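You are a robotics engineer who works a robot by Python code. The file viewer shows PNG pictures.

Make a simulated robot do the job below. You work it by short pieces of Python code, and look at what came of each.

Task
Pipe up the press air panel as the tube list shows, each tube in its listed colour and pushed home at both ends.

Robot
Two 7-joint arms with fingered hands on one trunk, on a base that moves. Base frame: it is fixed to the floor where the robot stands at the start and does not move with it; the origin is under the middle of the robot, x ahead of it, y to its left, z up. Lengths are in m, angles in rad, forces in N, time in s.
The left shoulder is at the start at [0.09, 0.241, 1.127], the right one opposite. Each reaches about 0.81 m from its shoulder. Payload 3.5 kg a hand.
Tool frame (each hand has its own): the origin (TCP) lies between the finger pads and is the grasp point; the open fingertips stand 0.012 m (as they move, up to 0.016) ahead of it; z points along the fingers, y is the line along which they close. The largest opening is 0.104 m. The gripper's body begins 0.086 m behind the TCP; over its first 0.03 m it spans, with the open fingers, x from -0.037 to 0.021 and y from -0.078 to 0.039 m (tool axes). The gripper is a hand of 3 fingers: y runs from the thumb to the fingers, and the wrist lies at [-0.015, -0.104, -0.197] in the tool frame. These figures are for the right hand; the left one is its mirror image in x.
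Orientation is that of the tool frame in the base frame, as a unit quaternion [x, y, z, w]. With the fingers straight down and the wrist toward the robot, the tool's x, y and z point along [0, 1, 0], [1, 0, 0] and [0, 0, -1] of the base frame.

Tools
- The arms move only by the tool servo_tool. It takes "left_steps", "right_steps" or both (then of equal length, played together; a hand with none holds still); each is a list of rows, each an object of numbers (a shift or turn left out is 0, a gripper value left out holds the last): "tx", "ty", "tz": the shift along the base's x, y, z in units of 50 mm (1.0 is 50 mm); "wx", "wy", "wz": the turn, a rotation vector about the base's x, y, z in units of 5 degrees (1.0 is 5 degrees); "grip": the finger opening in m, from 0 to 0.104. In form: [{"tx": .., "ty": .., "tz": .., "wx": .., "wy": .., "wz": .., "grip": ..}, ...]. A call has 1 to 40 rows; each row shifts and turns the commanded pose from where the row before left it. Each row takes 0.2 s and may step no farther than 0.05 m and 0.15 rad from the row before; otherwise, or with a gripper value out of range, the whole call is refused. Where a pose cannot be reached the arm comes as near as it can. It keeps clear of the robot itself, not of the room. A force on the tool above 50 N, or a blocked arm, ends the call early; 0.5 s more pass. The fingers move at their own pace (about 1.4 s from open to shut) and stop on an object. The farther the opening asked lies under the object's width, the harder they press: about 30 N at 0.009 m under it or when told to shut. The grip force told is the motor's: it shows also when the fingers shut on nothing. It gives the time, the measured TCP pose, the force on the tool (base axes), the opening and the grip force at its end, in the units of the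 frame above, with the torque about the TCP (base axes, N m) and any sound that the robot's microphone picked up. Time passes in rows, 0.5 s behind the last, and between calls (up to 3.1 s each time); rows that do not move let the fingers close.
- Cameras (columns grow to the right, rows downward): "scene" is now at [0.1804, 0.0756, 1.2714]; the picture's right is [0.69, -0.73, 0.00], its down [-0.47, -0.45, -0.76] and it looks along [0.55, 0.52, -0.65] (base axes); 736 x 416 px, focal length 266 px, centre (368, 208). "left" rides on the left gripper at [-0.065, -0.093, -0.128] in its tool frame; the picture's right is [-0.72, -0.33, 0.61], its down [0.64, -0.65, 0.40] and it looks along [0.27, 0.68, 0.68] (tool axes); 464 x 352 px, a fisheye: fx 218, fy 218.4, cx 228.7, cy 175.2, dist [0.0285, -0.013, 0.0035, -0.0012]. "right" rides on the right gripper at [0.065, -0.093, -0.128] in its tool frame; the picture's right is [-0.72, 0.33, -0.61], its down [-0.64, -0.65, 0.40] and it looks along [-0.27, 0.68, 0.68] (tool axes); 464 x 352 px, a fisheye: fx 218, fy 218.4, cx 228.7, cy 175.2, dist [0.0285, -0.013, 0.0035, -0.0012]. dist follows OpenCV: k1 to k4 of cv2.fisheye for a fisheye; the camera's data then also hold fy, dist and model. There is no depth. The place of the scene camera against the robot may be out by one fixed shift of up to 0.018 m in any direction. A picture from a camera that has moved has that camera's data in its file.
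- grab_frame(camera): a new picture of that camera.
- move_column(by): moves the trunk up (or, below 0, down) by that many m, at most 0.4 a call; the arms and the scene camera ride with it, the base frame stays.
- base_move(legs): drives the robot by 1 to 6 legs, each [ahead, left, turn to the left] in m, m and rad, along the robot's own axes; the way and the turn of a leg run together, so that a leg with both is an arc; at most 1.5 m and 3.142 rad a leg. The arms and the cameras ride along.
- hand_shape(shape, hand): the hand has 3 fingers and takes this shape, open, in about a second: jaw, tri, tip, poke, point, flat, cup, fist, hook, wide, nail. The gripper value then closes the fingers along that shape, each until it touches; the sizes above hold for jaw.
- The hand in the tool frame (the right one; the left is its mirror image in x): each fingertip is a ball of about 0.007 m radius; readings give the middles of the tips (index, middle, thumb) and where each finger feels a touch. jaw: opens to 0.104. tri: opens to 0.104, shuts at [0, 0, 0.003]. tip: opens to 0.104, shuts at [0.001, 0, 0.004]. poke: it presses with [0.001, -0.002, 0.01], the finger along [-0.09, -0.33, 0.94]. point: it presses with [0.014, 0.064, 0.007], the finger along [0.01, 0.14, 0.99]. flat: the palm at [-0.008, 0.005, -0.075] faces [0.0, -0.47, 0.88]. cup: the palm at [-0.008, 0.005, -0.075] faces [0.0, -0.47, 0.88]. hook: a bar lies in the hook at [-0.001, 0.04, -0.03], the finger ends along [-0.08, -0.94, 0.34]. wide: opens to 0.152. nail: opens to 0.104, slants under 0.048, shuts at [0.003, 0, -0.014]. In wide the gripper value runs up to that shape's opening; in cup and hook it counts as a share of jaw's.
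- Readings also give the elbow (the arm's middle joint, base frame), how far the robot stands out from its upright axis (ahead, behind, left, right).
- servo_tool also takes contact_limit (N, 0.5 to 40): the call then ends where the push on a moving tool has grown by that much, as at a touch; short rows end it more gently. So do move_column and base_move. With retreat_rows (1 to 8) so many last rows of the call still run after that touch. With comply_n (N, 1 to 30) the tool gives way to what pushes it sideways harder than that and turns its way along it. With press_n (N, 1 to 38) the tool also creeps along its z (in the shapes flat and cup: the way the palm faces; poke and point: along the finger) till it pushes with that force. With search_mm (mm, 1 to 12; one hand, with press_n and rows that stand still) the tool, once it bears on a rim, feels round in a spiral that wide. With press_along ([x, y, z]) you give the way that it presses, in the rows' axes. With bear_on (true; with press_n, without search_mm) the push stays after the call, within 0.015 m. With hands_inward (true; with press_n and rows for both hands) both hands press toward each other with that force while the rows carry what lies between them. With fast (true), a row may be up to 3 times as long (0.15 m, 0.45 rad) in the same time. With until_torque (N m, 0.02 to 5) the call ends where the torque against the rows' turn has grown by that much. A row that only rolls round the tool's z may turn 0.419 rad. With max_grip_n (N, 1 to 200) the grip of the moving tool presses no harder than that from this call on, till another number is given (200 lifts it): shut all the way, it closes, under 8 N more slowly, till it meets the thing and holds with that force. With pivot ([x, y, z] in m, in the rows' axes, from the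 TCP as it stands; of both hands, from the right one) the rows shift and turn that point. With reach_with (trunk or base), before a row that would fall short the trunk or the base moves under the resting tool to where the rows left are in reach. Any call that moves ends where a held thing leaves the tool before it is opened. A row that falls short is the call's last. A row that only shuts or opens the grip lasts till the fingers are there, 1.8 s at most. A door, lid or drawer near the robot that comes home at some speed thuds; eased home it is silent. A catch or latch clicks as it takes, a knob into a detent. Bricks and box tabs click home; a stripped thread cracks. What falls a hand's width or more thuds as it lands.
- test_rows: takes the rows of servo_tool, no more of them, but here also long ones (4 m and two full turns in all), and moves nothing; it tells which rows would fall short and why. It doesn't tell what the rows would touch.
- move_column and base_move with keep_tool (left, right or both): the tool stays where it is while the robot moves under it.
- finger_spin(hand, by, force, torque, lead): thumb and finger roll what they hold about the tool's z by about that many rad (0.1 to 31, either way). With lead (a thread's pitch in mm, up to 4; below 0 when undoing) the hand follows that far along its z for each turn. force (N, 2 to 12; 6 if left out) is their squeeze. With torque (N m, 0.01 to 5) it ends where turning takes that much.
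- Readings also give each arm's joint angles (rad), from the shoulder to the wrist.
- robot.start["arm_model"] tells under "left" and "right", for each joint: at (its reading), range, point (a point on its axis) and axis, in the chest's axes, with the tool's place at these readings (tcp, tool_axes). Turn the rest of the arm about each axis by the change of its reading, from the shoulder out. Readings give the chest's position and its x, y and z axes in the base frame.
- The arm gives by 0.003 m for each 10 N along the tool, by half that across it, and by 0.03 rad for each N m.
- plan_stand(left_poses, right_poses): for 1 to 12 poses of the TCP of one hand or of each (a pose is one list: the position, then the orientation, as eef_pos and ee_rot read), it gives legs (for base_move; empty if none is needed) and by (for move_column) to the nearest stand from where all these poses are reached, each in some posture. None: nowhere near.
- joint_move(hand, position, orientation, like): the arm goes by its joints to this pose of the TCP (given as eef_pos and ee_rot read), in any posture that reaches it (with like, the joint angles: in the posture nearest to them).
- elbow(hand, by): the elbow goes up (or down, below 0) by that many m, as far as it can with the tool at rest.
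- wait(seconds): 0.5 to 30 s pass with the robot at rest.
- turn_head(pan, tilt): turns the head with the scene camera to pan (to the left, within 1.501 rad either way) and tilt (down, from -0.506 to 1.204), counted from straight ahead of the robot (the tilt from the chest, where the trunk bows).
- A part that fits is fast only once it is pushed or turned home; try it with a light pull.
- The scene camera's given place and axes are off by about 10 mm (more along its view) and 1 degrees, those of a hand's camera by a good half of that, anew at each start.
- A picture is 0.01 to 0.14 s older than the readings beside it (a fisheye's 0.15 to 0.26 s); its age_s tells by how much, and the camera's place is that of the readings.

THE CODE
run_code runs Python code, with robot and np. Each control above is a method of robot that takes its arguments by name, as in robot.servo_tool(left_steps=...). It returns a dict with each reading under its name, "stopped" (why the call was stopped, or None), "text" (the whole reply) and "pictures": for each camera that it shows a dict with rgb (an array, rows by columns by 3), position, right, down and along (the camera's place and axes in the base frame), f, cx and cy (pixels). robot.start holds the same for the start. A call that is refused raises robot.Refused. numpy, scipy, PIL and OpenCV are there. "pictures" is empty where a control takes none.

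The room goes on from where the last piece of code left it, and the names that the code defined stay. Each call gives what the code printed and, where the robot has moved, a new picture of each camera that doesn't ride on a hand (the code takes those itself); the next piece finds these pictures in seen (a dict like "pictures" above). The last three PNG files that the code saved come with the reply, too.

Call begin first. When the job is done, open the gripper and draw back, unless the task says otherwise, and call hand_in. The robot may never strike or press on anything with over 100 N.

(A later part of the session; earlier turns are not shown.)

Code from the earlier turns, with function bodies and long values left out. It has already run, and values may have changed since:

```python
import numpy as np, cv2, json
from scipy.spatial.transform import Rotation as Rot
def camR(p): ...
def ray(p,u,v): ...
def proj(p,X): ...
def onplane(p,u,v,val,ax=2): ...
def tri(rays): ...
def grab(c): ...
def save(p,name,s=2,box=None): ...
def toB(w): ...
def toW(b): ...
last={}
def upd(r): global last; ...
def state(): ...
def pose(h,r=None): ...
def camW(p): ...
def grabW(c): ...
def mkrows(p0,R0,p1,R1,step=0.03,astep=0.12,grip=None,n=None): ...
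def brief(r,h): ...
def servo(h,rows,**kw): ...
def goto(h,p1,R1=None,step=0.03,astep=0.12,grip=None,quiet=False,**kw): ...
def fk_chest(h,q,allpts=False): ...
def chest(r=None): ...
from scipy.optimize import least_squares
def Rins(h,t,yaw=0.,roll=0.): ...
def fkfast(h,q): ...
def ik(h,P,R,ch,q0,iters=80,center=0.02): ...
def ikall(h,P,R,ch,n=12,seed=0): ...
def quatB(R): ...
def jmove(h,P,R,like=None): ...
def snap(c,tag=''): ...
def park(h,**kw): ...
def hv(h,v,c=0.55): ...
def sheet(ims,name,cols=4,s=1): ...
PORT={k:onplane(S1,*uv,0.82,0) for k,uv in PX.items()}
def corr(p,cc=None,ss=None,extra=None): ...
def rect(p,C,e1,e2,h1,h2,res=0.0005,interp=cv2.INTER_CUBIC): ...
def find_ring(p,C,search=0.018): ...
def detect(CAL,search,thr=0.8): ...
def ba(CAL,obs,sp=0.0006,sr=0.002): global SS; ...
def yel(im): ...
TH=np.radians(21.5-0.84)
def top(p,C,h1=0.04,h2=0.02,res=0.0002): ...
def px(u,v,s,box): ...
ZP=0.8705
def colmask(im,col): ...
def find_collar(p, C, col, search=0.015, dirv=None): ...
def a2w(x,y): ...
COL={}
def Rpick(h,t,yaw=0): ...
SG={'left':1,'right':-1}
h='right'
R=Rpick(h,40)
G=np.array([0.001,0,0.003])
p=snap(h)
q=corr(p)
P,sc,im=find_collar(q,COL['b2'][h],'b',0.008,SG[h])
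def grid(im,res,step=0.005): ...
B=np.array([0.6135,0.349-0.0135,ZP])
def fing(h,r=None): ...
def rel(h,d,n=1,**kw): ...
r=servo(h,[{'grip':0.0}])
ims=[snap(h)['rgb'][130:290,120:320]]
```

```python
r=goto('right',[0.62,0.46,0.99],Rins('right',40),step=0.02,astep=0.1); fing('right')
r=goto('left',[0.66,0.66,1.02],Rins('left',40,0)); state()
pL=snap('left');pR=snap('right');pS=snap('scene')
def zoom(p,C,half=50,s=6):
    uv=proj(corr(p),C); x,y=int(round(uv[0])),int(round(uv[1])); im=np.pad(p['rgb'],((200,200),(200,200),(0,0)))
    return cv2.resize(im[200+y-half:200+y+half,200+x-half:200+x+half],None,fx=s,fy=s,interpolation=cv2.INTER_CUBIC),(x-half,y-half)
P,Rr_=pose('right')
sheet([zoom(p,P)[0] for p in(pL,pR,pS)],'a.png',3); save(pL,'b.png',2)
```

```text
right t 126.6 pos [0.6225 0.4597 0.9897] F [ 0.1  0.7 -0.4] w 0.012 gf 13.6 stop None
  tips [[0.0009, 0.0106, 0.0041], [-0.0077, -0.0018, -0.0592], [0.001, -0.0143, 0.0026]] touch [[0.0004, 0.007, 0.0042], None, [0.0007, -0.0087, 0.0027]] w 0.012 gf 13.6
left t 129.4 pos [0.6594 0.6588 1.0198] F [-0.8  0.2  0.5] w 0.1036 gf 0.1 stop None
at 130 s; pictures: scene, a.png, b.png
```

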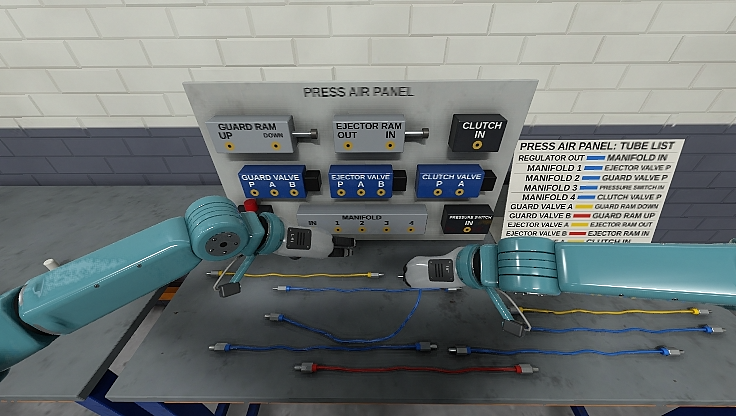

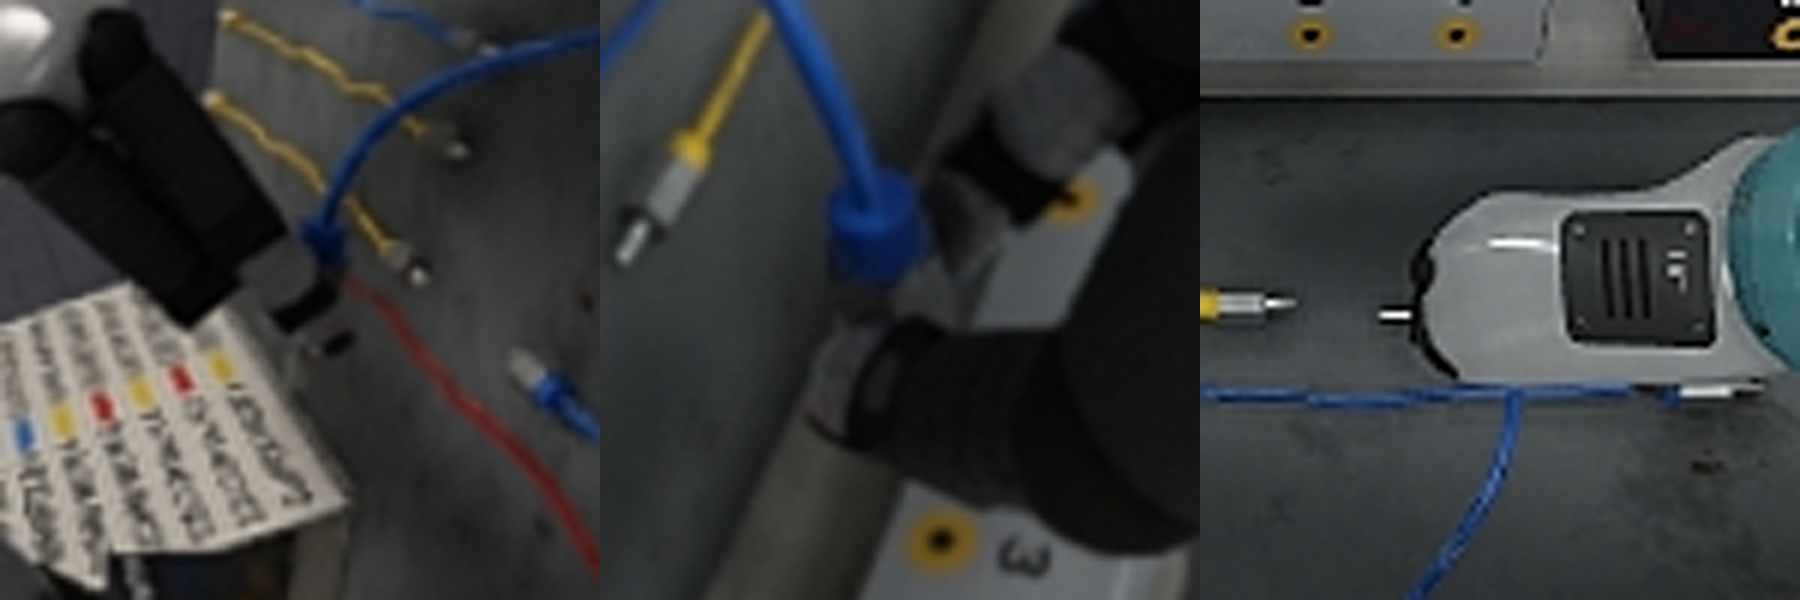

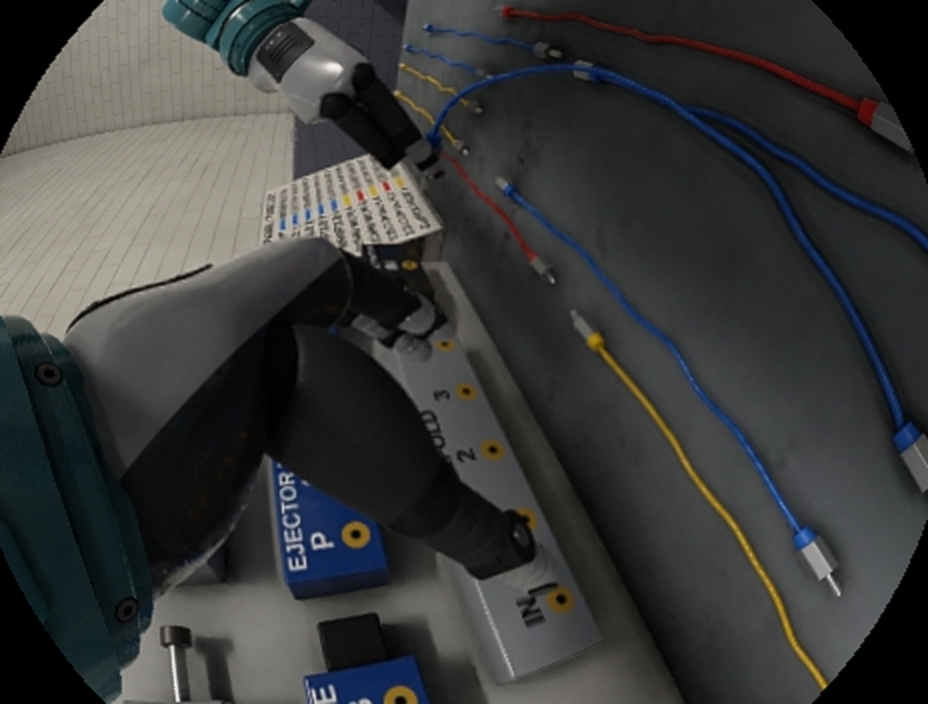

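```python
def plug_pts(C,a):
    # C collar centre, a axis (to tip)
    a=a/np.linalg.norm(a); e1=np.cross(a,[0,0,1.]);e1/=np.linalg.norm(e1);e2=np.cross(e1,a)
    t=np.linspace(0,2*np.pi,25); out=[]
    for s,rad in[(-0.004,0.006),(0.004,0.007),(0.025,0.0075),(0.036,0.003)]:
        out.append(C+s*a+rad*(np.cos(t)[:,None]*e1+np.sin(t)[:,None]*e2))
    out.append(np.array([C-0.004*a,C+0.038*a]))
    return out
def view(p,C,half=0.04,res=0.00015,over=None,up=(0,0,1.),q=None):
    q=q or corr(p); d=np.asarray(C)-q['position']; d/=np.linalg.norm(d)
    e1=np.cross(d,up);e1/=np.linalg.norm(e1);e2=np.cross(d,e1)
    im,X=rect(q,C,e1,e2,half,half,res); im=np.clip(255*(im/255.)**0.7,0,255).astype(np.uint8); im=grid(im,res)
    def to(Y):
        D=Y-q['position']; Z=q['position']+D*((np.asarray(C)-q['position'])@d/(D@d))[:,None]-C
        return np.stack([(Z@e1+half)/res,(Z@e2+half)/res],-1)
    for L in over or []: cv2.polylines(im,[np.round(to(np.atleast_2d(L))*8).astype(np.int32)],False,(255,0,255),1,cv2.LINE_AA,3)
    def back(x,y):
        Y=np.asarray(C)+(x*res-half)*e1+(y*res-half)*e2; D=Y-q['position']; return q['position'],D/np.linalg.norm(D)
    return im,back
def ideal(h,t=40,G=np.array([0.001,0,0.003]),back=0.0135):
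    P,R=pose(h); a=R@Rins(h,t).T@np.array([1.,0,0]); g=G*[(-1 if h=='left' else 1),1,1]
    return P+R@g-back*a,a
r=goto('left',[0.72,0.60,1.0],Rins('left',45,10)); state()
pL=snap('left');pR=snap('right')
C,a=ideal('right'); ov=plug_pts(C,a)
v1,b1=view(pL,C+0.015*a,over=ov);v2,b2=view(pR,C+0.015*a,over=ov);v3,_=view(pL,C+0.015*a)
sheet([v1,v3,v2],'a.png',3); print(np.linalg.norm(pL['position']-C))
```

```text
left t 131.1 pos [0.7218 0.5993 0.9998] F [ 0.7  0.1 -0.1] w 0.1036 gf 0.1 stop None
0.21564559474786893
at 132 s; pictures: scene, a.png
```

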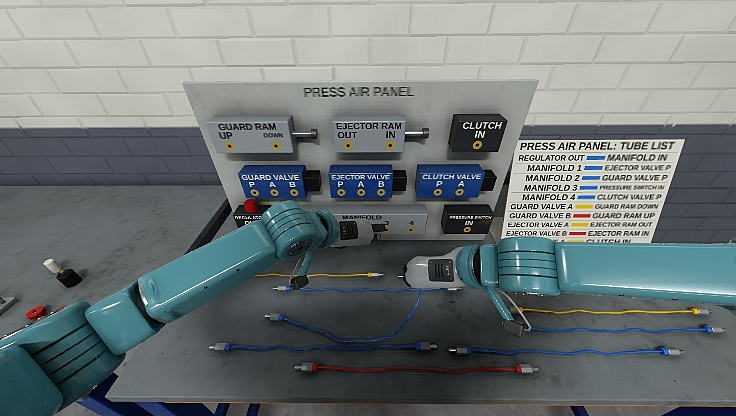

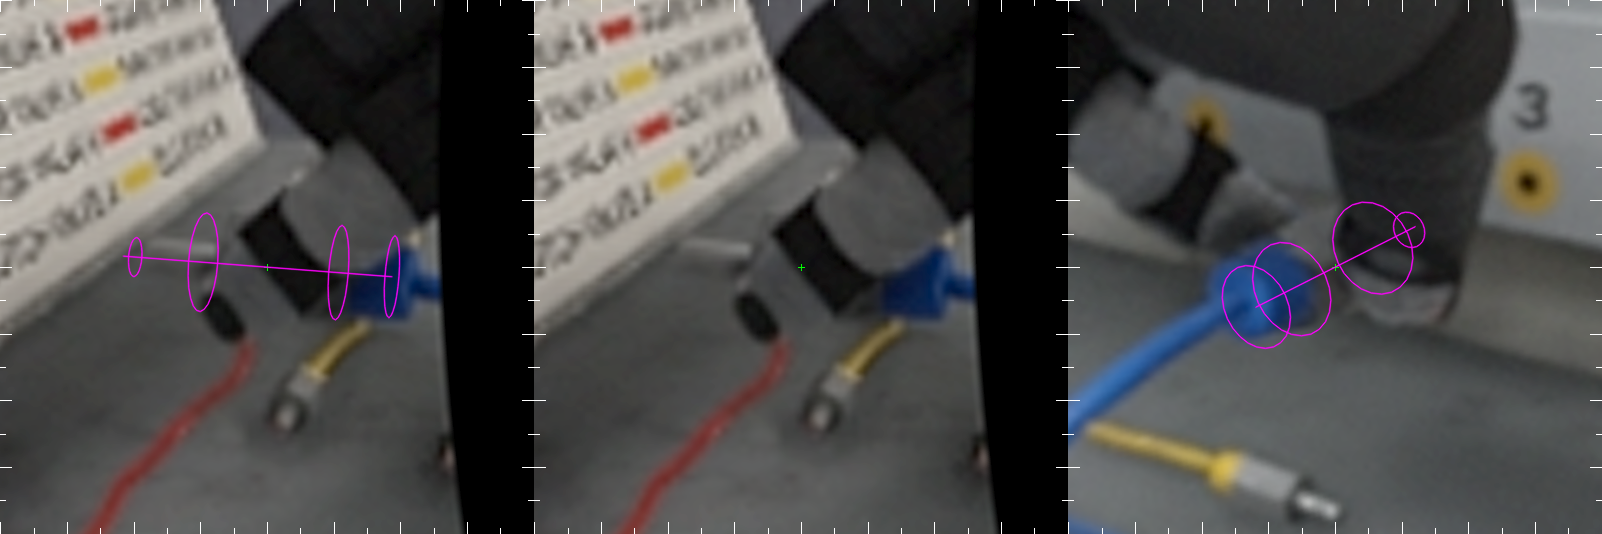

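```python
goto('left',[0.66,0.72,1.08],Rins('left',40,10)); park('left')
h='right'; R=Rpick(h,40)
goto(h,[0.612,0.345,0.92],R,step=0.02,astep=0.1)
goto(h,[0.612,0.340,0.8745],R,step=0.006)
r=servo(h,[{'grip':0.034},{},{}]); fing(h)
rel(h,[0,0,0.035],3)
upd(robot.hand_shape(shape='jaw',hand=h)); r=servo(h,[{'grip':0.032},{},{}]); fing(h)
p=snap(h);q=corr(p); ZP=0.869
P,sc,im=find_collar(q,COL['b2'][h],'b',0.015,SG[h]); print(P,sc)
save(grid(top(q,P+[0,-0.015,0],0.05,0.03,0.0001),0.0001),'a.png',1.5)
```

```text
left t 133.3 pos [0.6587 0.722  1.0794] F [ 0.1 -0.9  1. ] w 0.1036 gf 0.0 stop None
left t 135.4 pos [0.5752 0.8769 1.2205] F [ 0.7 -0.7 -0.3] w 0.1036 gf 0.0 stop None
right t 139.0 pos [0.6097 0.3441 0.9196] F [-0.9  0.9 -0.1] w 0.0105 gf 13.9 stop None
right t 141.0 pos [0.6116 0.3404 0.8759] F [-0.4 -0.4  0.2] w 0.0105 gf 14.3 stop None
  tips [[0.0007, 0.0239, 0.0053], [-0.0082, -0.0038, -0.0476], [-0.0009, -0.0251, 0.0031]] touch None w 0.0347 gf 0.1
right t 143.8 pos [0.6121 0.3405 0.9112] F [0.3 1.2 0.6] w 0.0347 gf 0.1 stop None
  tips [[0.006, 0.0235, 0.0038], [-0.011, 0.0234, 0.004], [0.0002, -0.0245, 0.0033]] touch None w 0.0313 gf 0.2
[0.6097 0.3521 0.869 ] 0.8278390765190125
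at 147 s; pictures: scene, a.png
```

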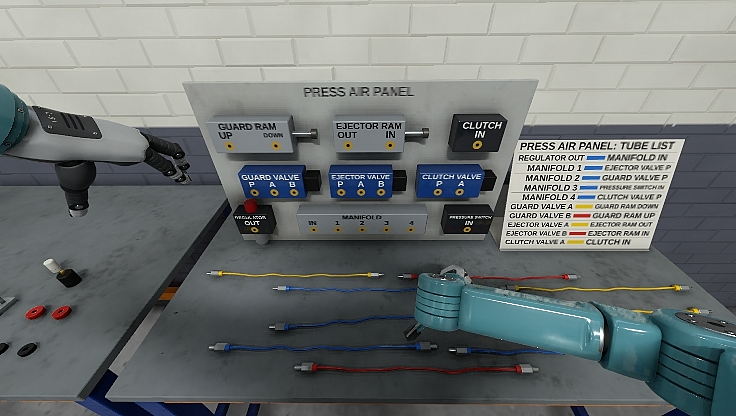

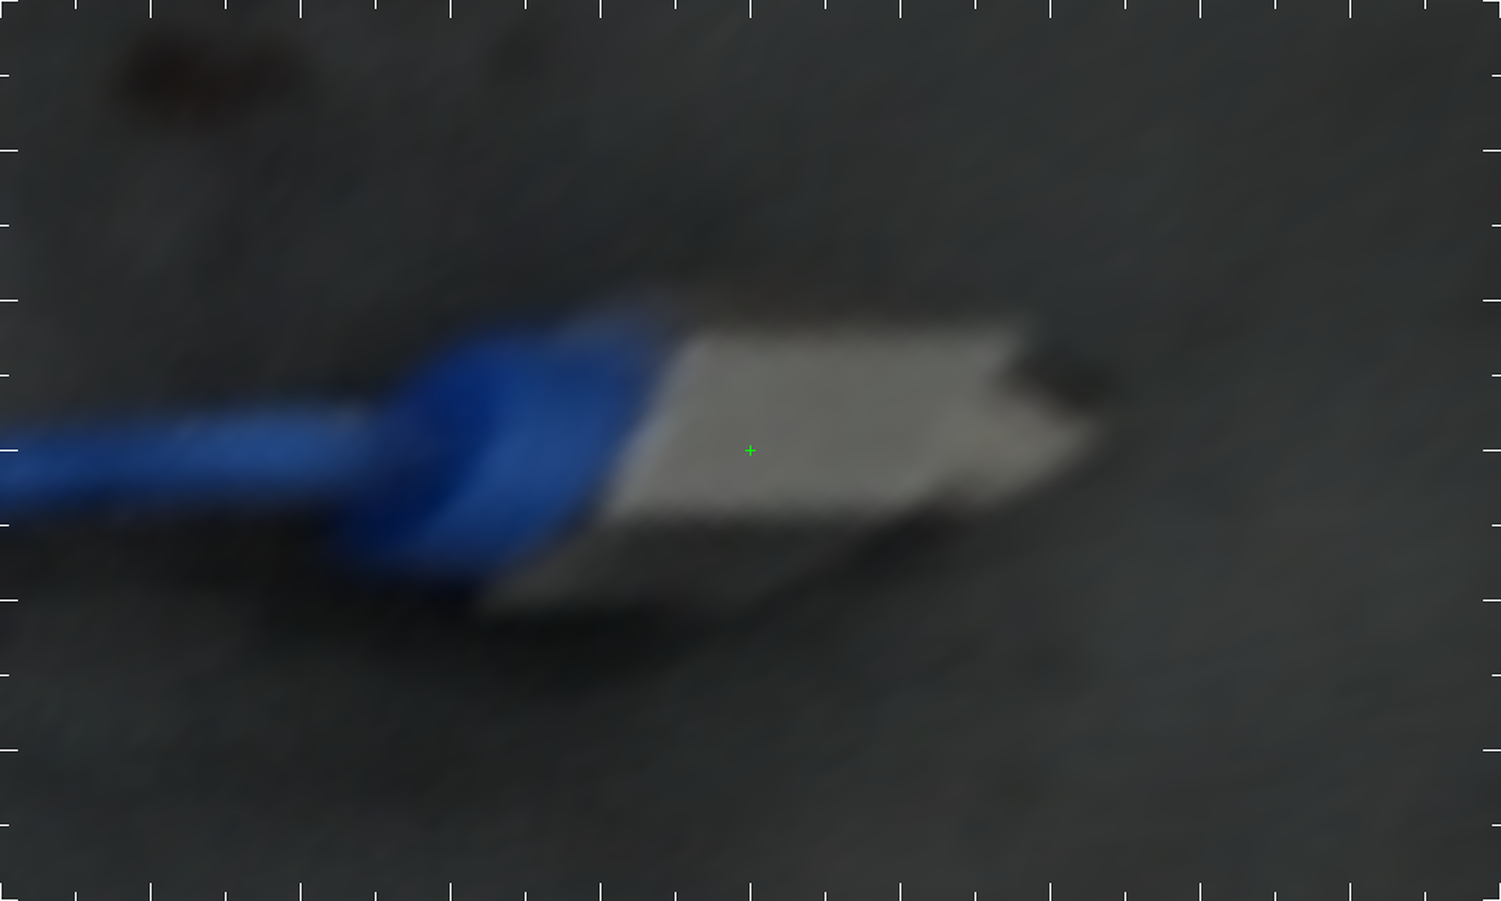

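```python
def fine(h,P,R,n=2):
    return goto(h,P,R,step=0.01,quiet=True)
t=30; R=Rpick(h,t); Ccol=np.array([0.610,0.353,0.869])
T=np.array([Ccol[0],Ccol[1]+SG[h]*0.006,0.884])
goto(h,T+[0,0,0.02],R); goto(h,T,R,step=0.008)
r=rel(h,[0,0,-0.014],7,contact_limit=2.5); fing(h)
rel(h,[0,0,0.0008])
r=servo(h,[{'grip':0.0},{},{},{},{}]); brief(r,h); fing(h)
ims=[snap(h)['rgb'][130:290,120:320]]
rel(h,[0,0.003,0.04],5); fing(h)
ims.append(snap(h)['rgb'][130:290,120:320]); sheet(ims,'a.png',2,4)
```

```text
right t 147.6 pos [0.6096 0.3462 0.906 ] F [-0.1 -0.4  0.5] w 0.0319 gf 0.1 stop None
right t 148.8 pos [0.6097 0.347  0.8834] F [ 0.8 -0.2  0. ] w 0.0319 gf 0.1 stop None
right t 150.6 pos [0.6108 0.3472 0.875 ] F [ 0.2 -0.1  1.3] w 0.0307 gf 0.0 stop stopped in row 6 (right hand): the force on the tool changed by as much as was asked; the commanded pose now lies on the row's line, as far along as the tool got
  tips [[0.0065, 0.0221, 0.0039], [-0.011, 0.0234, 0.004], [0.0002, -0.0245, 0.0033]] touch [[0.0092, 0.024, 0.0118], None, None] w 0.0307 gf 0.0
right t 151.2 pos [0.6106 0.347  0.8755] F [-0.2 -0.9  1.7] w 0.0302 gf 0.0 stop None
right t 153.2 pos [0.6098 0.3466 0.8768] F [ 0.2 -0.1  3.6] w 0.0063 gf 8.7 stop None
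  tips [[0.0066, 0.0093, 0.005], [-0.0122, 0.0082, 0.0042], [-0.0004, -0.0153, 0.0025]] touch [[0.0064, 0.0052, 0.0076], [-0.0075, 0.0051, 0.0114], [0.0014, -0.01, 0.0049]] w 0.0063 gf 8.7
right t 154.9 pos [0.6102 0.3494 0.9151] F [0.1 1.  0.8] w 0.0047 gf 21.9 stop None
  tips [[0.0017, 0.0026, 0.0016], [-0.0107, 0.0017, 0.0014], [-0.0003, -0.0049, 0.0003]] touch None w 0.0047 gf 21.9
at 155 s; pictures: scene, a.png
```

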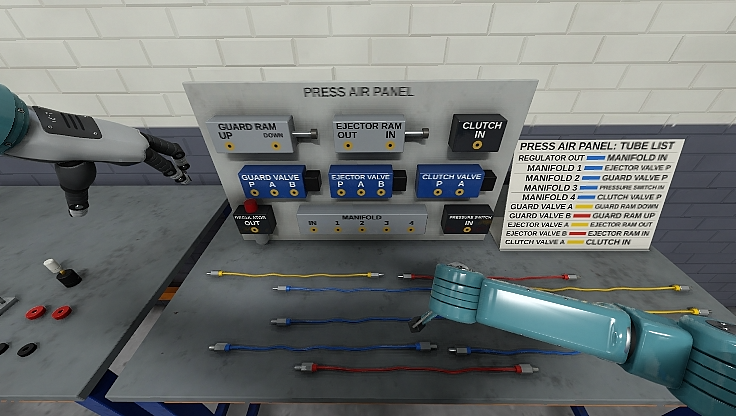

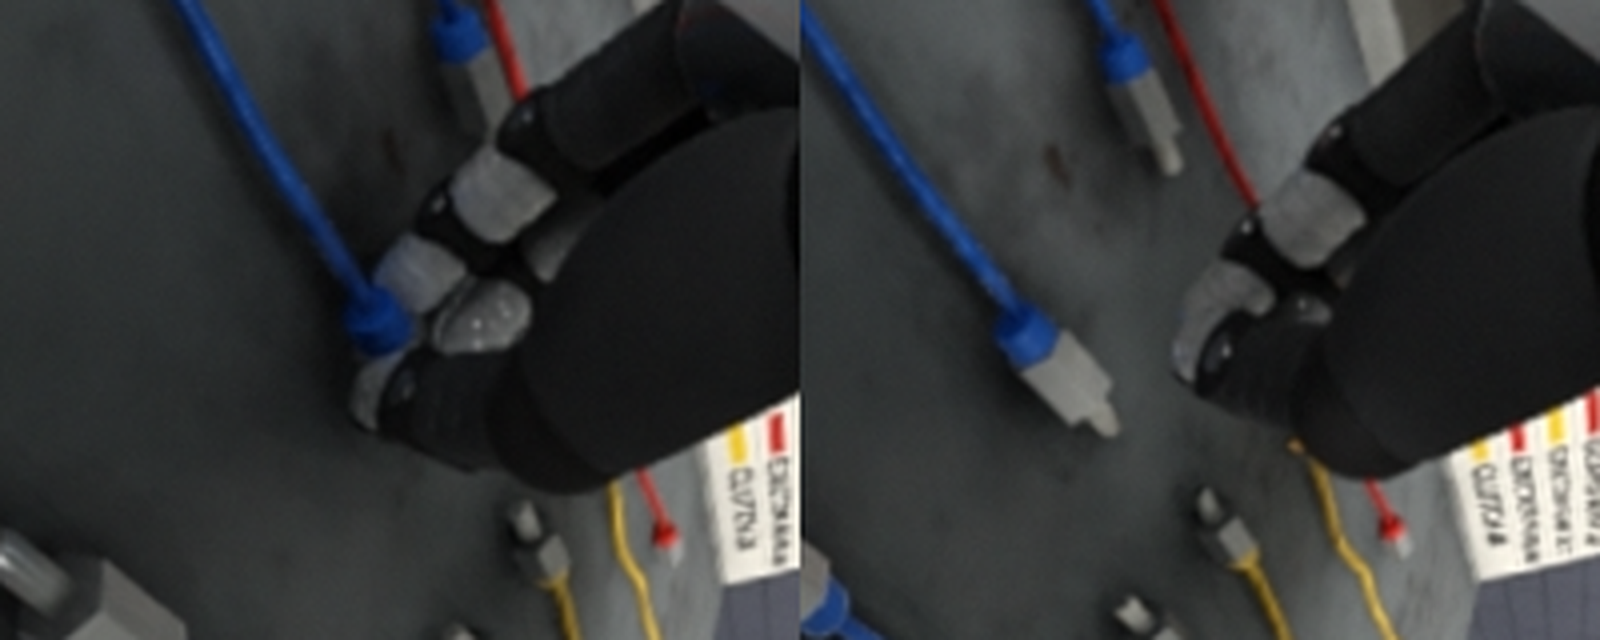

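```python
upd(robot.hand_shape(shape='tip',hand=h)); r=servo(h,[{'grip':0.032},{},{}]); fing(h)
R=Rpick(h,40); goto(h,[0.611,0.338,0.91],R); state()
q=corr(snap(h)); P,sc,im=find_collar(q,COL['b2'][h],'b',0.015,SG[h]); print(P,sc)
save(grid(top(q,P+[0,-0.015,0],0.05,0.03,0.0001),0.0001),'b.png',1)
```

```text
tips [[0.0001, 0.0233, 0.0041], [-0.0094, -0.0042, -0.0464], [0.0002, -0.024, 0.0027]] touch None w 0.0309 gf 0.0
right t 159.0 pos [0.6112 0.3387 0.91  ] F [-0.1 -0.1  0.8] w 0.0314 gf 0.1 stop None
[0.6053 0.3469 0.869 ] 0.8088703751564026
at 160 s; pictures: scene, b.png
```

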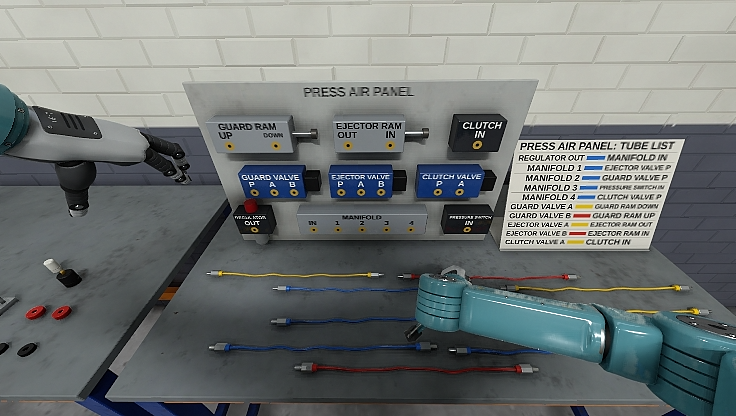

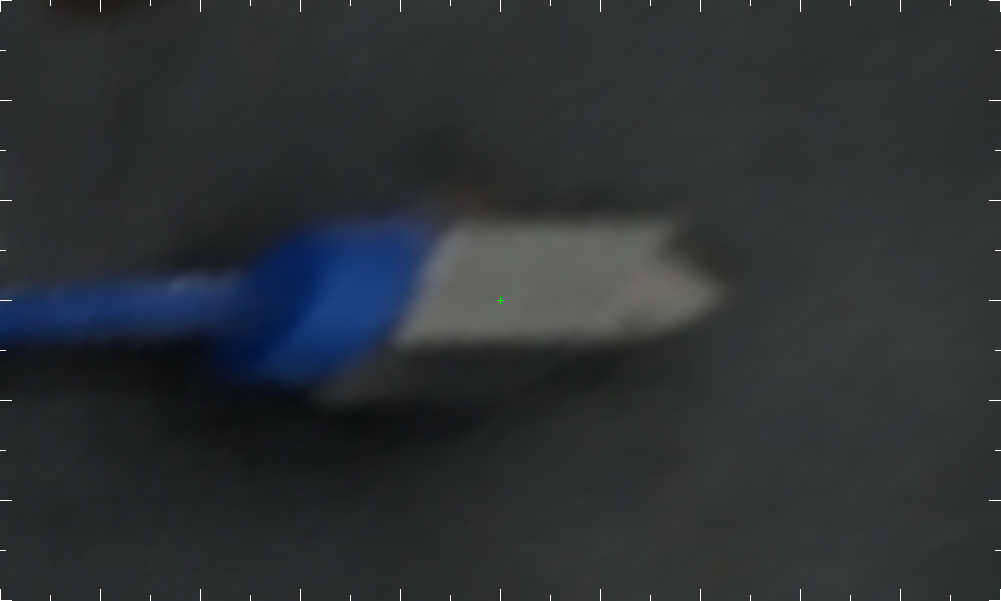

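```python
B=np.array([0.6053,0.3484-0.0125,0.870])
goto(h,B-R@G+[0,0,0.008],R,step=0.01); goto(h,B-R@G,R,step=0.003); fing(h)
ims=[]
for g in(0.024,0.0,None,None):
    r=servo(h,[{'grip':g}] if g is not None else [{},{}]); brief(r,h); fing(h); ims.append(snap(h)['rgb'][160:260,170:270])
rel(h,[0,0.003,0.04],5); fing(h)
ims.append(snap(h)['rgb'][160:260,170:270]); sheet(ims,'a.png',5,4)
```

```text
right t 160.5 pos [0.6061 0.3356 0.8815] F [-0.1 -0.2  0.8] w 0.0314 gf 0.2 stop None
right t 161.5 pos [0.6051 0.3381 0.8737] F [-0.4 -0.4 -0.2] w 0.0314 gf 0.1 stop None
  tips [[0.0001, 0.0233, 0.0041], [-0.0094, -0.0042, -0.0464], [0.0002, -0.024, 0.0027]] touch None w 0.0314 gf 0.1
right t 162.6 pos [0.6052 0.338  0.8736] F [ 0.   0.9 -0.1] w 0.0218 gf 0.1 stop None
  tips [[-0.0003, 0.0199, 0.0035], [-0.0094, -0.0042, -0.0464], [-0.0001, -0.0215, 0.0039]] touch None w 0.0218 gf 0.1
right t 163.9 pos [0.6052 0.3381 0.8742] F [0.  0.  2.1] w 0.0081 gf 13.5 stop None
  tips [[0.0014, 0.0118, 0.0035], [-0.0089, -0.0033, -0.0535], [0.0005, -0.0119, 0.0026]] touch [[0.0005, 0.0082, 0.0047], None, [0.0014, -0.0076, 0.0043]] w 0.0081 gf 13.5
right t 164.4 pos [0.6053 0.3381 0.874 ] F [0.1 0.1 1.5] w 0.0101 gf 13.3 stop None
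  tips [[-0.0004, 0.0122, 0.004], [-0.0079, -0.0024, -0.0579], [0.0005, -0.0119, 0.0026]] touch [[0.0013, 0.009, 0.0048], None, [0.0013, -0.0081, 0.0048]] w 0.0101 gf 13.3
right t 164.9 pos [0.6052 0.3381 0.874 ] F [ 0.2 -0.1  0.5] w 0.0101 gf 13.7 stop None
  tips [[-0.0004, 0.0122, 0.004], [-0.0079, -0.0024, -0.0579], [0.0005, -0.0119, 0.0026]] touch [[0.0009, 0.0083, 0.0049], None, [0.0009, -0.0077, 0.0044]] w 0.0101 gf 13.7
right t 166.3 pos [0.6051 0.3414 0.9123] F [-0.4  0.6  0.1] w 0.0101 gf 13.5 stop None
  tips [[0.0011, 0.0121, 0.0042], [-0.0079, -0.0024, -0.0579], [0.0005, -0.0119, 0.0026]] touch [[0.0006, 0.0079, 0.0051], None, [0.0009, -0.008, 0.0043]] w 0.0101 gf 13.5
at 166 s; pictures: scene, a.png
```

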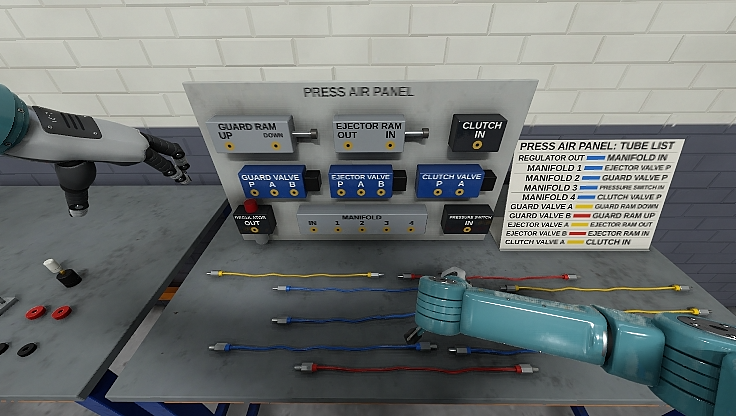

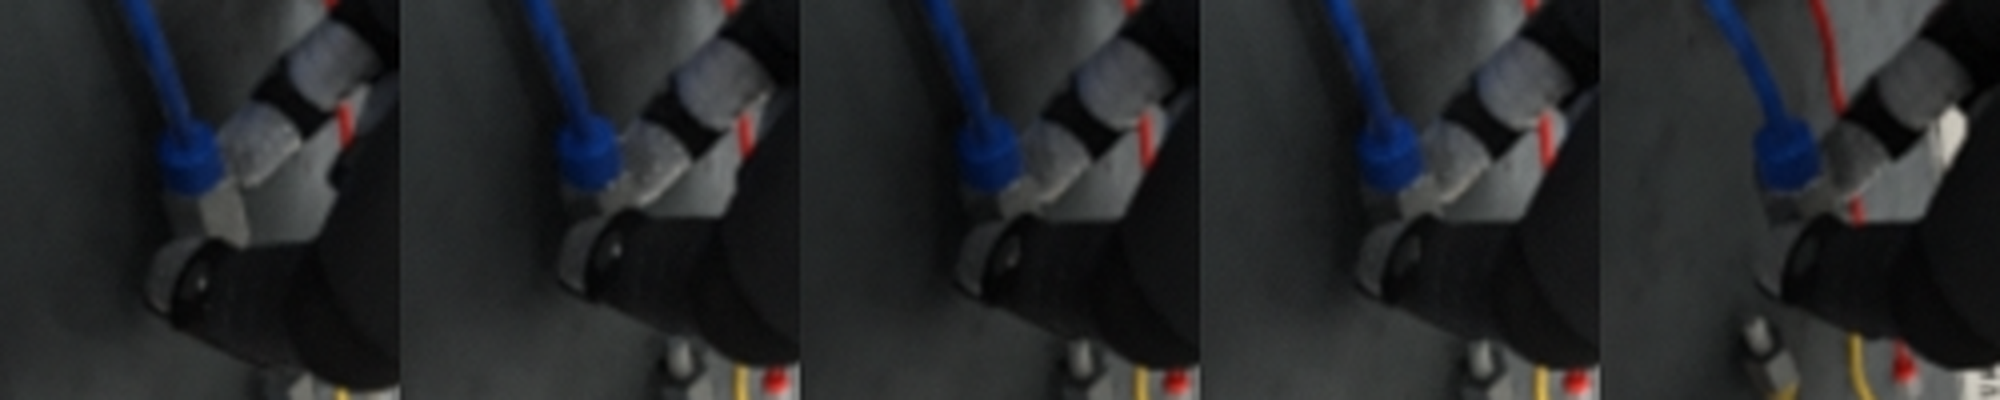

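```python
G=np.array([0.001,0,0.0045])
def own(h,t=40,half=0.025,res=0.0001):
    p=snap(h); C,a=ideal(h,t,G,0.0125); return view(p,C+0.005*a,half,res,over=plug_pts(C,a))[0]
v0=own('right')
r=goto('right',[0.62,0.46,0.99],Rins('right',40),step=0.02,astep=0.1); fing('right'); state()
v1=own('right')
goto('left',[0.66,0.68,1.05],Rins('left',40,0)); r=goto('left',[0.71,0.61,0.99],Rins('left',45,0)); state()
pL=snap('left'); C,a=ideal('right',40,G,0.0125)
sheet([v0,v1,view(pL,C+0.015*a,0.03,0.00012,over=plug_pts(C,a))[0],view(pL,C+0.015*a,0.03,0.00012)[0]],'a.png',4)
```

```text
right t 170.4 pos [0.6209 0.461  0.9914] F [0.6 0.3 0. ] w 0.0102 gf 13.3 stop None
  tips [[0.0011, 0.0121, 0.0042], [-0.0079, -0.0024, -0.0579], [0.0, -0.0111, 0.0015]] touch [[0.0014, 0.0083, 0.0051], None, [0.0007, -0.0073, 0.0045]] w 0.0102 gf 13.3
left t 173.7 pos [0.6609 0.6797 1.0504] F [ 0.6 -0.3 -0.2] w 0.1036 gf 0.0 stop None
left t 175.0 pos [0.7102 0.6105 0.9891] F [0.1 0.4 0.8] w 0.1036 gf 0.2 stop None
at 176 s; pictures: scene
```

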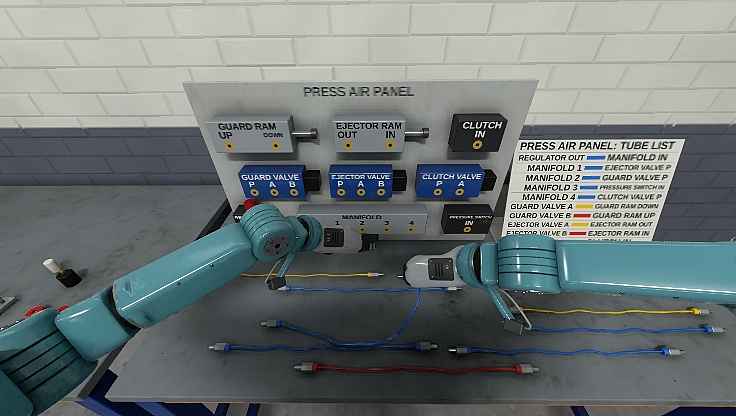

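```python
sheet([v0,v1,view(pL,C+0.015*a,0.03,0.00012,over=plug_pts(C,a))[0],view(pL,C+0.015*a,0.03,0.00012)[0]],'a.png',2)
```

```text
at 176 s; pictures: a.png
```

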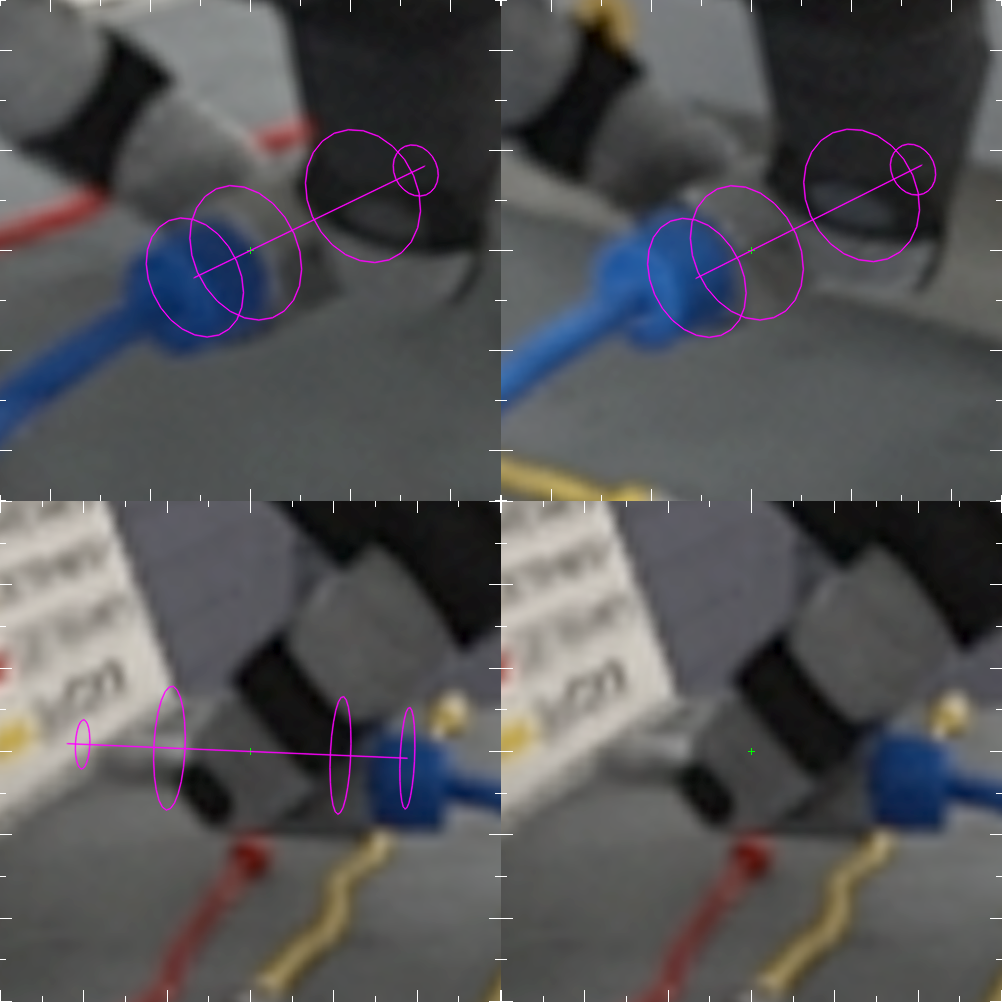

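```python
goto('left',[0.66,0.72,1.08],Rins('left',40,10)); park('left')
h='right'; R=Rpick(h,40)
goto(h,[0.612,0.345,0.92],R,step=0.02,astep=0.1)
goto(h,[0.612,0.335,0.8755],R,step=0.006)
r=servo(h,[{'grip':0.032},{},{}]); fing(h)
rel(h,[0,0,0.06],3); park('right')
goto('left',[0.42,0.92,1.08],Rins('left',-20,10)); state()
p=snap('left'); save(p,'a.png',2.5); print(p['position'],p['along'])
```

```text
left t 177.2 pos [0.6591 0.7197 1.079 ] F [ 1.1 -0.1 -0.8] w 0.1036 gf 0.0 stop None
left t 179.4 pos [0.5758 0.8778 1.2211] F [-0.3  0.3  0. ] w 0.1036 gf 0.1 stop None
right t 183.0 pos [0.6112 0.3425 0.9193] F [-0.4 -0.1  0.3] w 0.009 gf 12.8 stop None
right t 185.1 pos [0.613  0.3376 0.8759] F [-0.5  0.1  0. ] w 0.0093 gf 13.5 stop None
  tips [[0.0002, 0.0229, 0.0046], [-0.0086, -0.0042, -0.0479], [0.0002, -0.0238, 0.0023]] touch None w 0.0329 gf 0.1
right t 187.9 pos [0.6121 0.3377 0.9368] F [ 0.4 -0.3 -0.1] w 0.0329 gf 0.1 stop None
right t 190.7 pos [0.5764 0.2168 1.2196] F [-0.6  0.3  0.4] w 0.0329 gf 0.2 stop None
left t 192.9 pos [0.4182 0.9181 1.0816] F [-0.6  1.   0.3] w 0.1036 gf 0.0 stop None
  !! err 0.0031 0.6
[0.3836 1.0065 1.2247] [ 0.1398 -0.6742 -0.7253]
at 193 s; pictures: scene, a.png
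```

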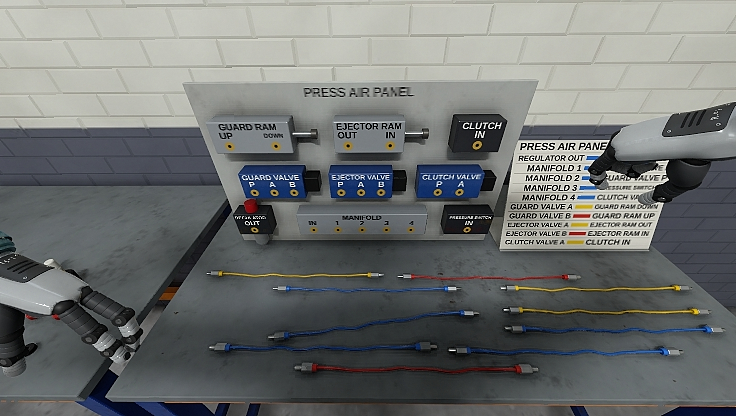

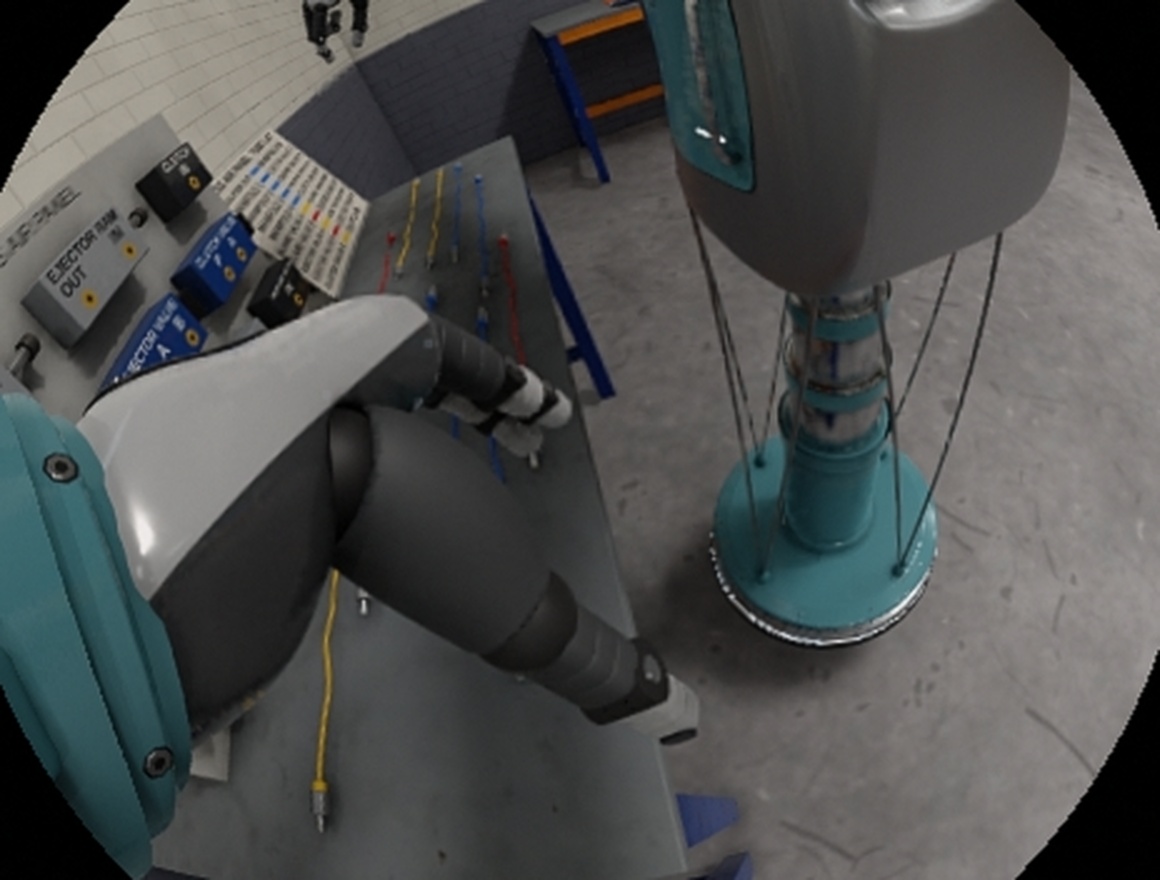

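```python
park('left')
def basew():
    b=last['robot x, y, heading']; w=toW([b[0],b[1],0]); return np.array([w[0],w[1],b[2]-TH])
def drive(u,v,**kw):
    b=basew(); d=np.array([u-b[0],v-b[1]]); c,s=np.cos(b[2]),np.sin(b[2])
    r=upd(robot.base_move(legs=[[float(c*d[0]+s*d[1]),float(-s*d[0]+c*d[1]),float(-b[2])]],**kw))
    print('base',basew(),r['stopped']); return r
def goto2(PL,RL,PR,RR,step=0.03,astep=0.12,gl=None,gr=None,quiet=False,**kw):
    pl,rl=pose('left');pr,rr_=pose('right')
    RL=rl if RL is None else RL; RR=rr_ if RR is None else RR
    n=max(len(mkrows(pl,rl,PL,RL,step,astep)),len(mkrows(pr,rr_,PR,RR,step,astep)))
    a=mkrows(pl,rl,PL,RL,grip=gl,n=n); b=mkrows(pr,rr_,PR,RR,grip=gr,n=n)
    for i in range(0,n,40):
        r=upd(robot.servo_tool(left_steps=a[i:i+40],right_steps=b[i:i+40],**kw))
        if r['stopped']: break
    for h,P,R in(('left',PL,RL),('right',PR,RR)):
        p,Rn=pose(h); e=np.linalg.norm(p-P); an=np.degrees(Rot.from_matrix(Rn@R.T).magnitude())
        if not quiet or r['stopped']: brief(r,h)
        if e>0.004 or an>1.5: print('  !! err',h,round(e,4),round(an,1),r[h+'_joint angles'])
    return r
q0=[0.955,0.468,-1.497,1.646,0.091,-1.731,0.998]
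for zc,tilt,uc in[(1.28,0.075,0.03),(1.35,0.03,0.012)]:
    cR=Rot.from_euler('y',tilt).as_matrix()
    for d in(0.38,0.45,0.53,0.58):
        q,e,m,pts=ik('right',[d,-0.208,0.873],Rpick('right',40),(np.array([uc,0,zc]),cR),q0); print(zc,'pick',d,q.round(2),round(e,4),round(m,2),pts[3].round(2))
    for z in(0.944,1.063,1.183):
      for v in(-0.15,0.05):
        q,e,m,pts=ik('right',[0.60,v,z],Rins('right',40),(np.array([uc,0,zc]),cR),[1.2,0.28,-1.02,1.36,0.95,-0.85,-0.95]); print(zc,'ins',z,v,q.round(2),round(e,4),round(m,2),pts[3].round(2))
```

```text
left t 195.6 pos [0.5759 0.8773 1.2192] F [-0.4 -0.4 -0.1] w 0.1036 gf 0.2 stop None
1.28 pick 0.38 [ 0.06  0.16 -0.68  1.99 -0.78 -1.65  0.3 ] 0.0 0.36 [ 0.07 -0.27  0.98]
1.28 pick 0.45 [ 0.62  0.41 -1.15  1.77 -0.25 -1.81  0.73] 0.0 0.19 [ 0.21 -0.34  1.04]
1.28 pick 0.53 [ 0.88  0.35 -1.29  1.45 -0.03 -1.64  0.81] 0.0 0.37 [ 0.27 -0.32  1.08]
1.28 pick 0.58 [ 0.96  0.26 -1.28  1.19  0.01 -1.49  0.77] 0.0 0.51 [ 0.29 -0.29  1.1 ]
1.28 ins 0.944 -0.15 [ 0.89  0.64 -0.96  1.47  1.25 -0.71 -1.3 ] 0.0 1.04 [ 0.25 -0.4   1.11]
1.28 ins 0.944 0.05 [ 1.03  0.17 -1.17  1.25  0.82 -0.7  -0.83] 0.0 0.58 [ 0.3  -0.27  1.11]
1.28 ins 1.063 -0.15 [ 1.09  0.71 -0.93  1.64  1.28 -0.93 -1.1 ] 0.0 0.88 [ 0.27 -0.42  1.16]
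1.28 ins 1.063 0.05 [ 1.24  0.23 -1.16  1.43  0.92 -0.91 -0.7 ] 0.0 0.63 [ 0.33 -0.28  1.17]
1.28 ins 1.183 -0.15 [ 1.38  0.71 -0.95  1.63  1.42 -1.1  -1.  ] 0.0 0.88 [ 0.29 -0.42  1.23]
1.28 ins 1.183 0.05 [ 1.52  0.23 -1.17  1.42  1.14 -1.04 -0.65] 0.0 0.63 [ 0.35 -0.28  1.25]
1.35 pick 0.38 [ 0.19  0.3  -0.91  1.71 -0.6  -1.61  0.65] 0.0 0.4 [ 0.1  -0.31  1.06]
1.35 pick 0.45 [ 0.53  0.32 -1.14  1.47 -0.32 -1.58  0.81] 0.0 0.42 [ 0.18 -0.31  1.1 ]
1.35 pick 0.53 [ 0.76  0.21 -1.25  1.09 -0.14 -1.39  0.85] 0.0 0.61 [ 0.24 -0.28  1.13]
1.35 pick 0.58 [ 0.88  0.06 -1.27  0.71 -0.08 -1.19  0.83] 0.0 0.46 [ 0.27 -0.23  1.16]
1.35 ins 0.944 -0.15 [ 0.79  0.5  -0.95  1.18  1.39 -0.62 -1.61] 0.0 0.9 [ 0.23 -0.37  1.16]
1.35 ins 0.944 0.05 [ 0.95  0.06 -1.22  0.9   1.01 -0.48 -1.1 ] 0.0 0.46 [ 0.28 -0.23  1.17]
1.35 ins 1.063 -0.15 [ 0.94  0.63 -0.94  1.46  1.28 -0.81 -1.27] 0.0 1.03 [ 0.25 -0.4   1.2 ]
1.35 ins 1.063 0.05 [ 1.09  0.17 -1.17  1.24  0.91 -0.76 -0.84] 0.0 0.57 [ 0.3  -0.27  1.21]
1.35 ins 1.183 -0.15 [ 1.17  0.67 -0.93  1.56  1.35 -1.   -1.11] 0.0 0.95 [ 0.27 -0.41  1.26]
1.35 ins 1.183 0.05 [ 1.33  0.2  -1.16  1.35  1.05 -0.94 -0.74] 0.0 0.6 [ 0.32 -0.27  1.28]
at 196 s; pictures: scene
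```

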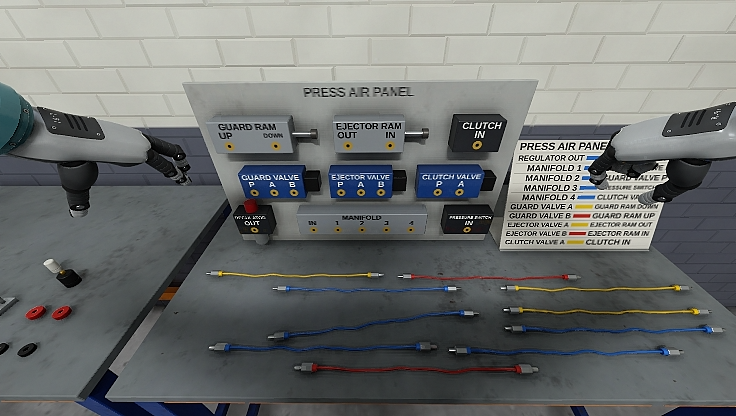

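```python
upd(robot.move_column(by=0.04))
upd(robot.hand_shape(shape='tip',hand='left')); servo('left',[{'grip':0.032}])
USED=set()
def locate(p,search=0.008,thr=0.88,verbose=True):
    q=corr(p); ob=[]
    for k,C in PORT.items():
        if k in USED: continue
        f=find_ring(q,C,search)
        if f and f[1]>thr: ob.append((k,f[0],f[2]-C))
    if len(ob)<3: print('locate: few',len(ob)); return q,None
    Pm=np.array([PORT[o[0]] for o in ob]);uv=np.array([o[1] for o in ob])
    def res(x): return np.r_[(proj(corr(p,extra=x),Pm)-uv).ravel()/0.1,x/np.r_[[0.003]*3,[0.003]*3]]
    s=least_squares(res,np.zeros(6),loss='soft_l1',x_scale=0.001)
    if verbose: print('locate',p['cam'],len(ob),'extra mm/mrad',(s.x*1000).round(1),'mean off',(np.median([o[2] for o in ob],0)*1000).round(1),'rms',round(float(np.sqrt((s.fun[:-6]**2).mean())*0.1),2))
    return corr(p,extra=s.x),s.x
drive(0.19,0.755); upd(robot.turn_head(pan=0,tilt=0.8)); state()
pS=snap('scene'); qS,x=locate(pS)
for c in('left','right'): locate(snap(c))
```

```text
base [0.1912 0.7617 0.0004] None
locate scene 20 extra mm/mrad [ 0.5  0.   0.1 -0.2  0.6 -0.2] mean off [ 0.   0.1 -0. ] rms 0.05
locate left 6 extra mm/mrad [-0.5 -0.3 -0.   2.4 -3.   1.9] mean off [ 0.  -1.7 -1.1] rms 0.05
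locate right 11 extra mm/mrad [ 0.6 -0.6  1.4 -1.4  0.1  0.1] mean off [ 0.   1.1 -1.9] rms 0.05
at 203 s; pictures: scene
```

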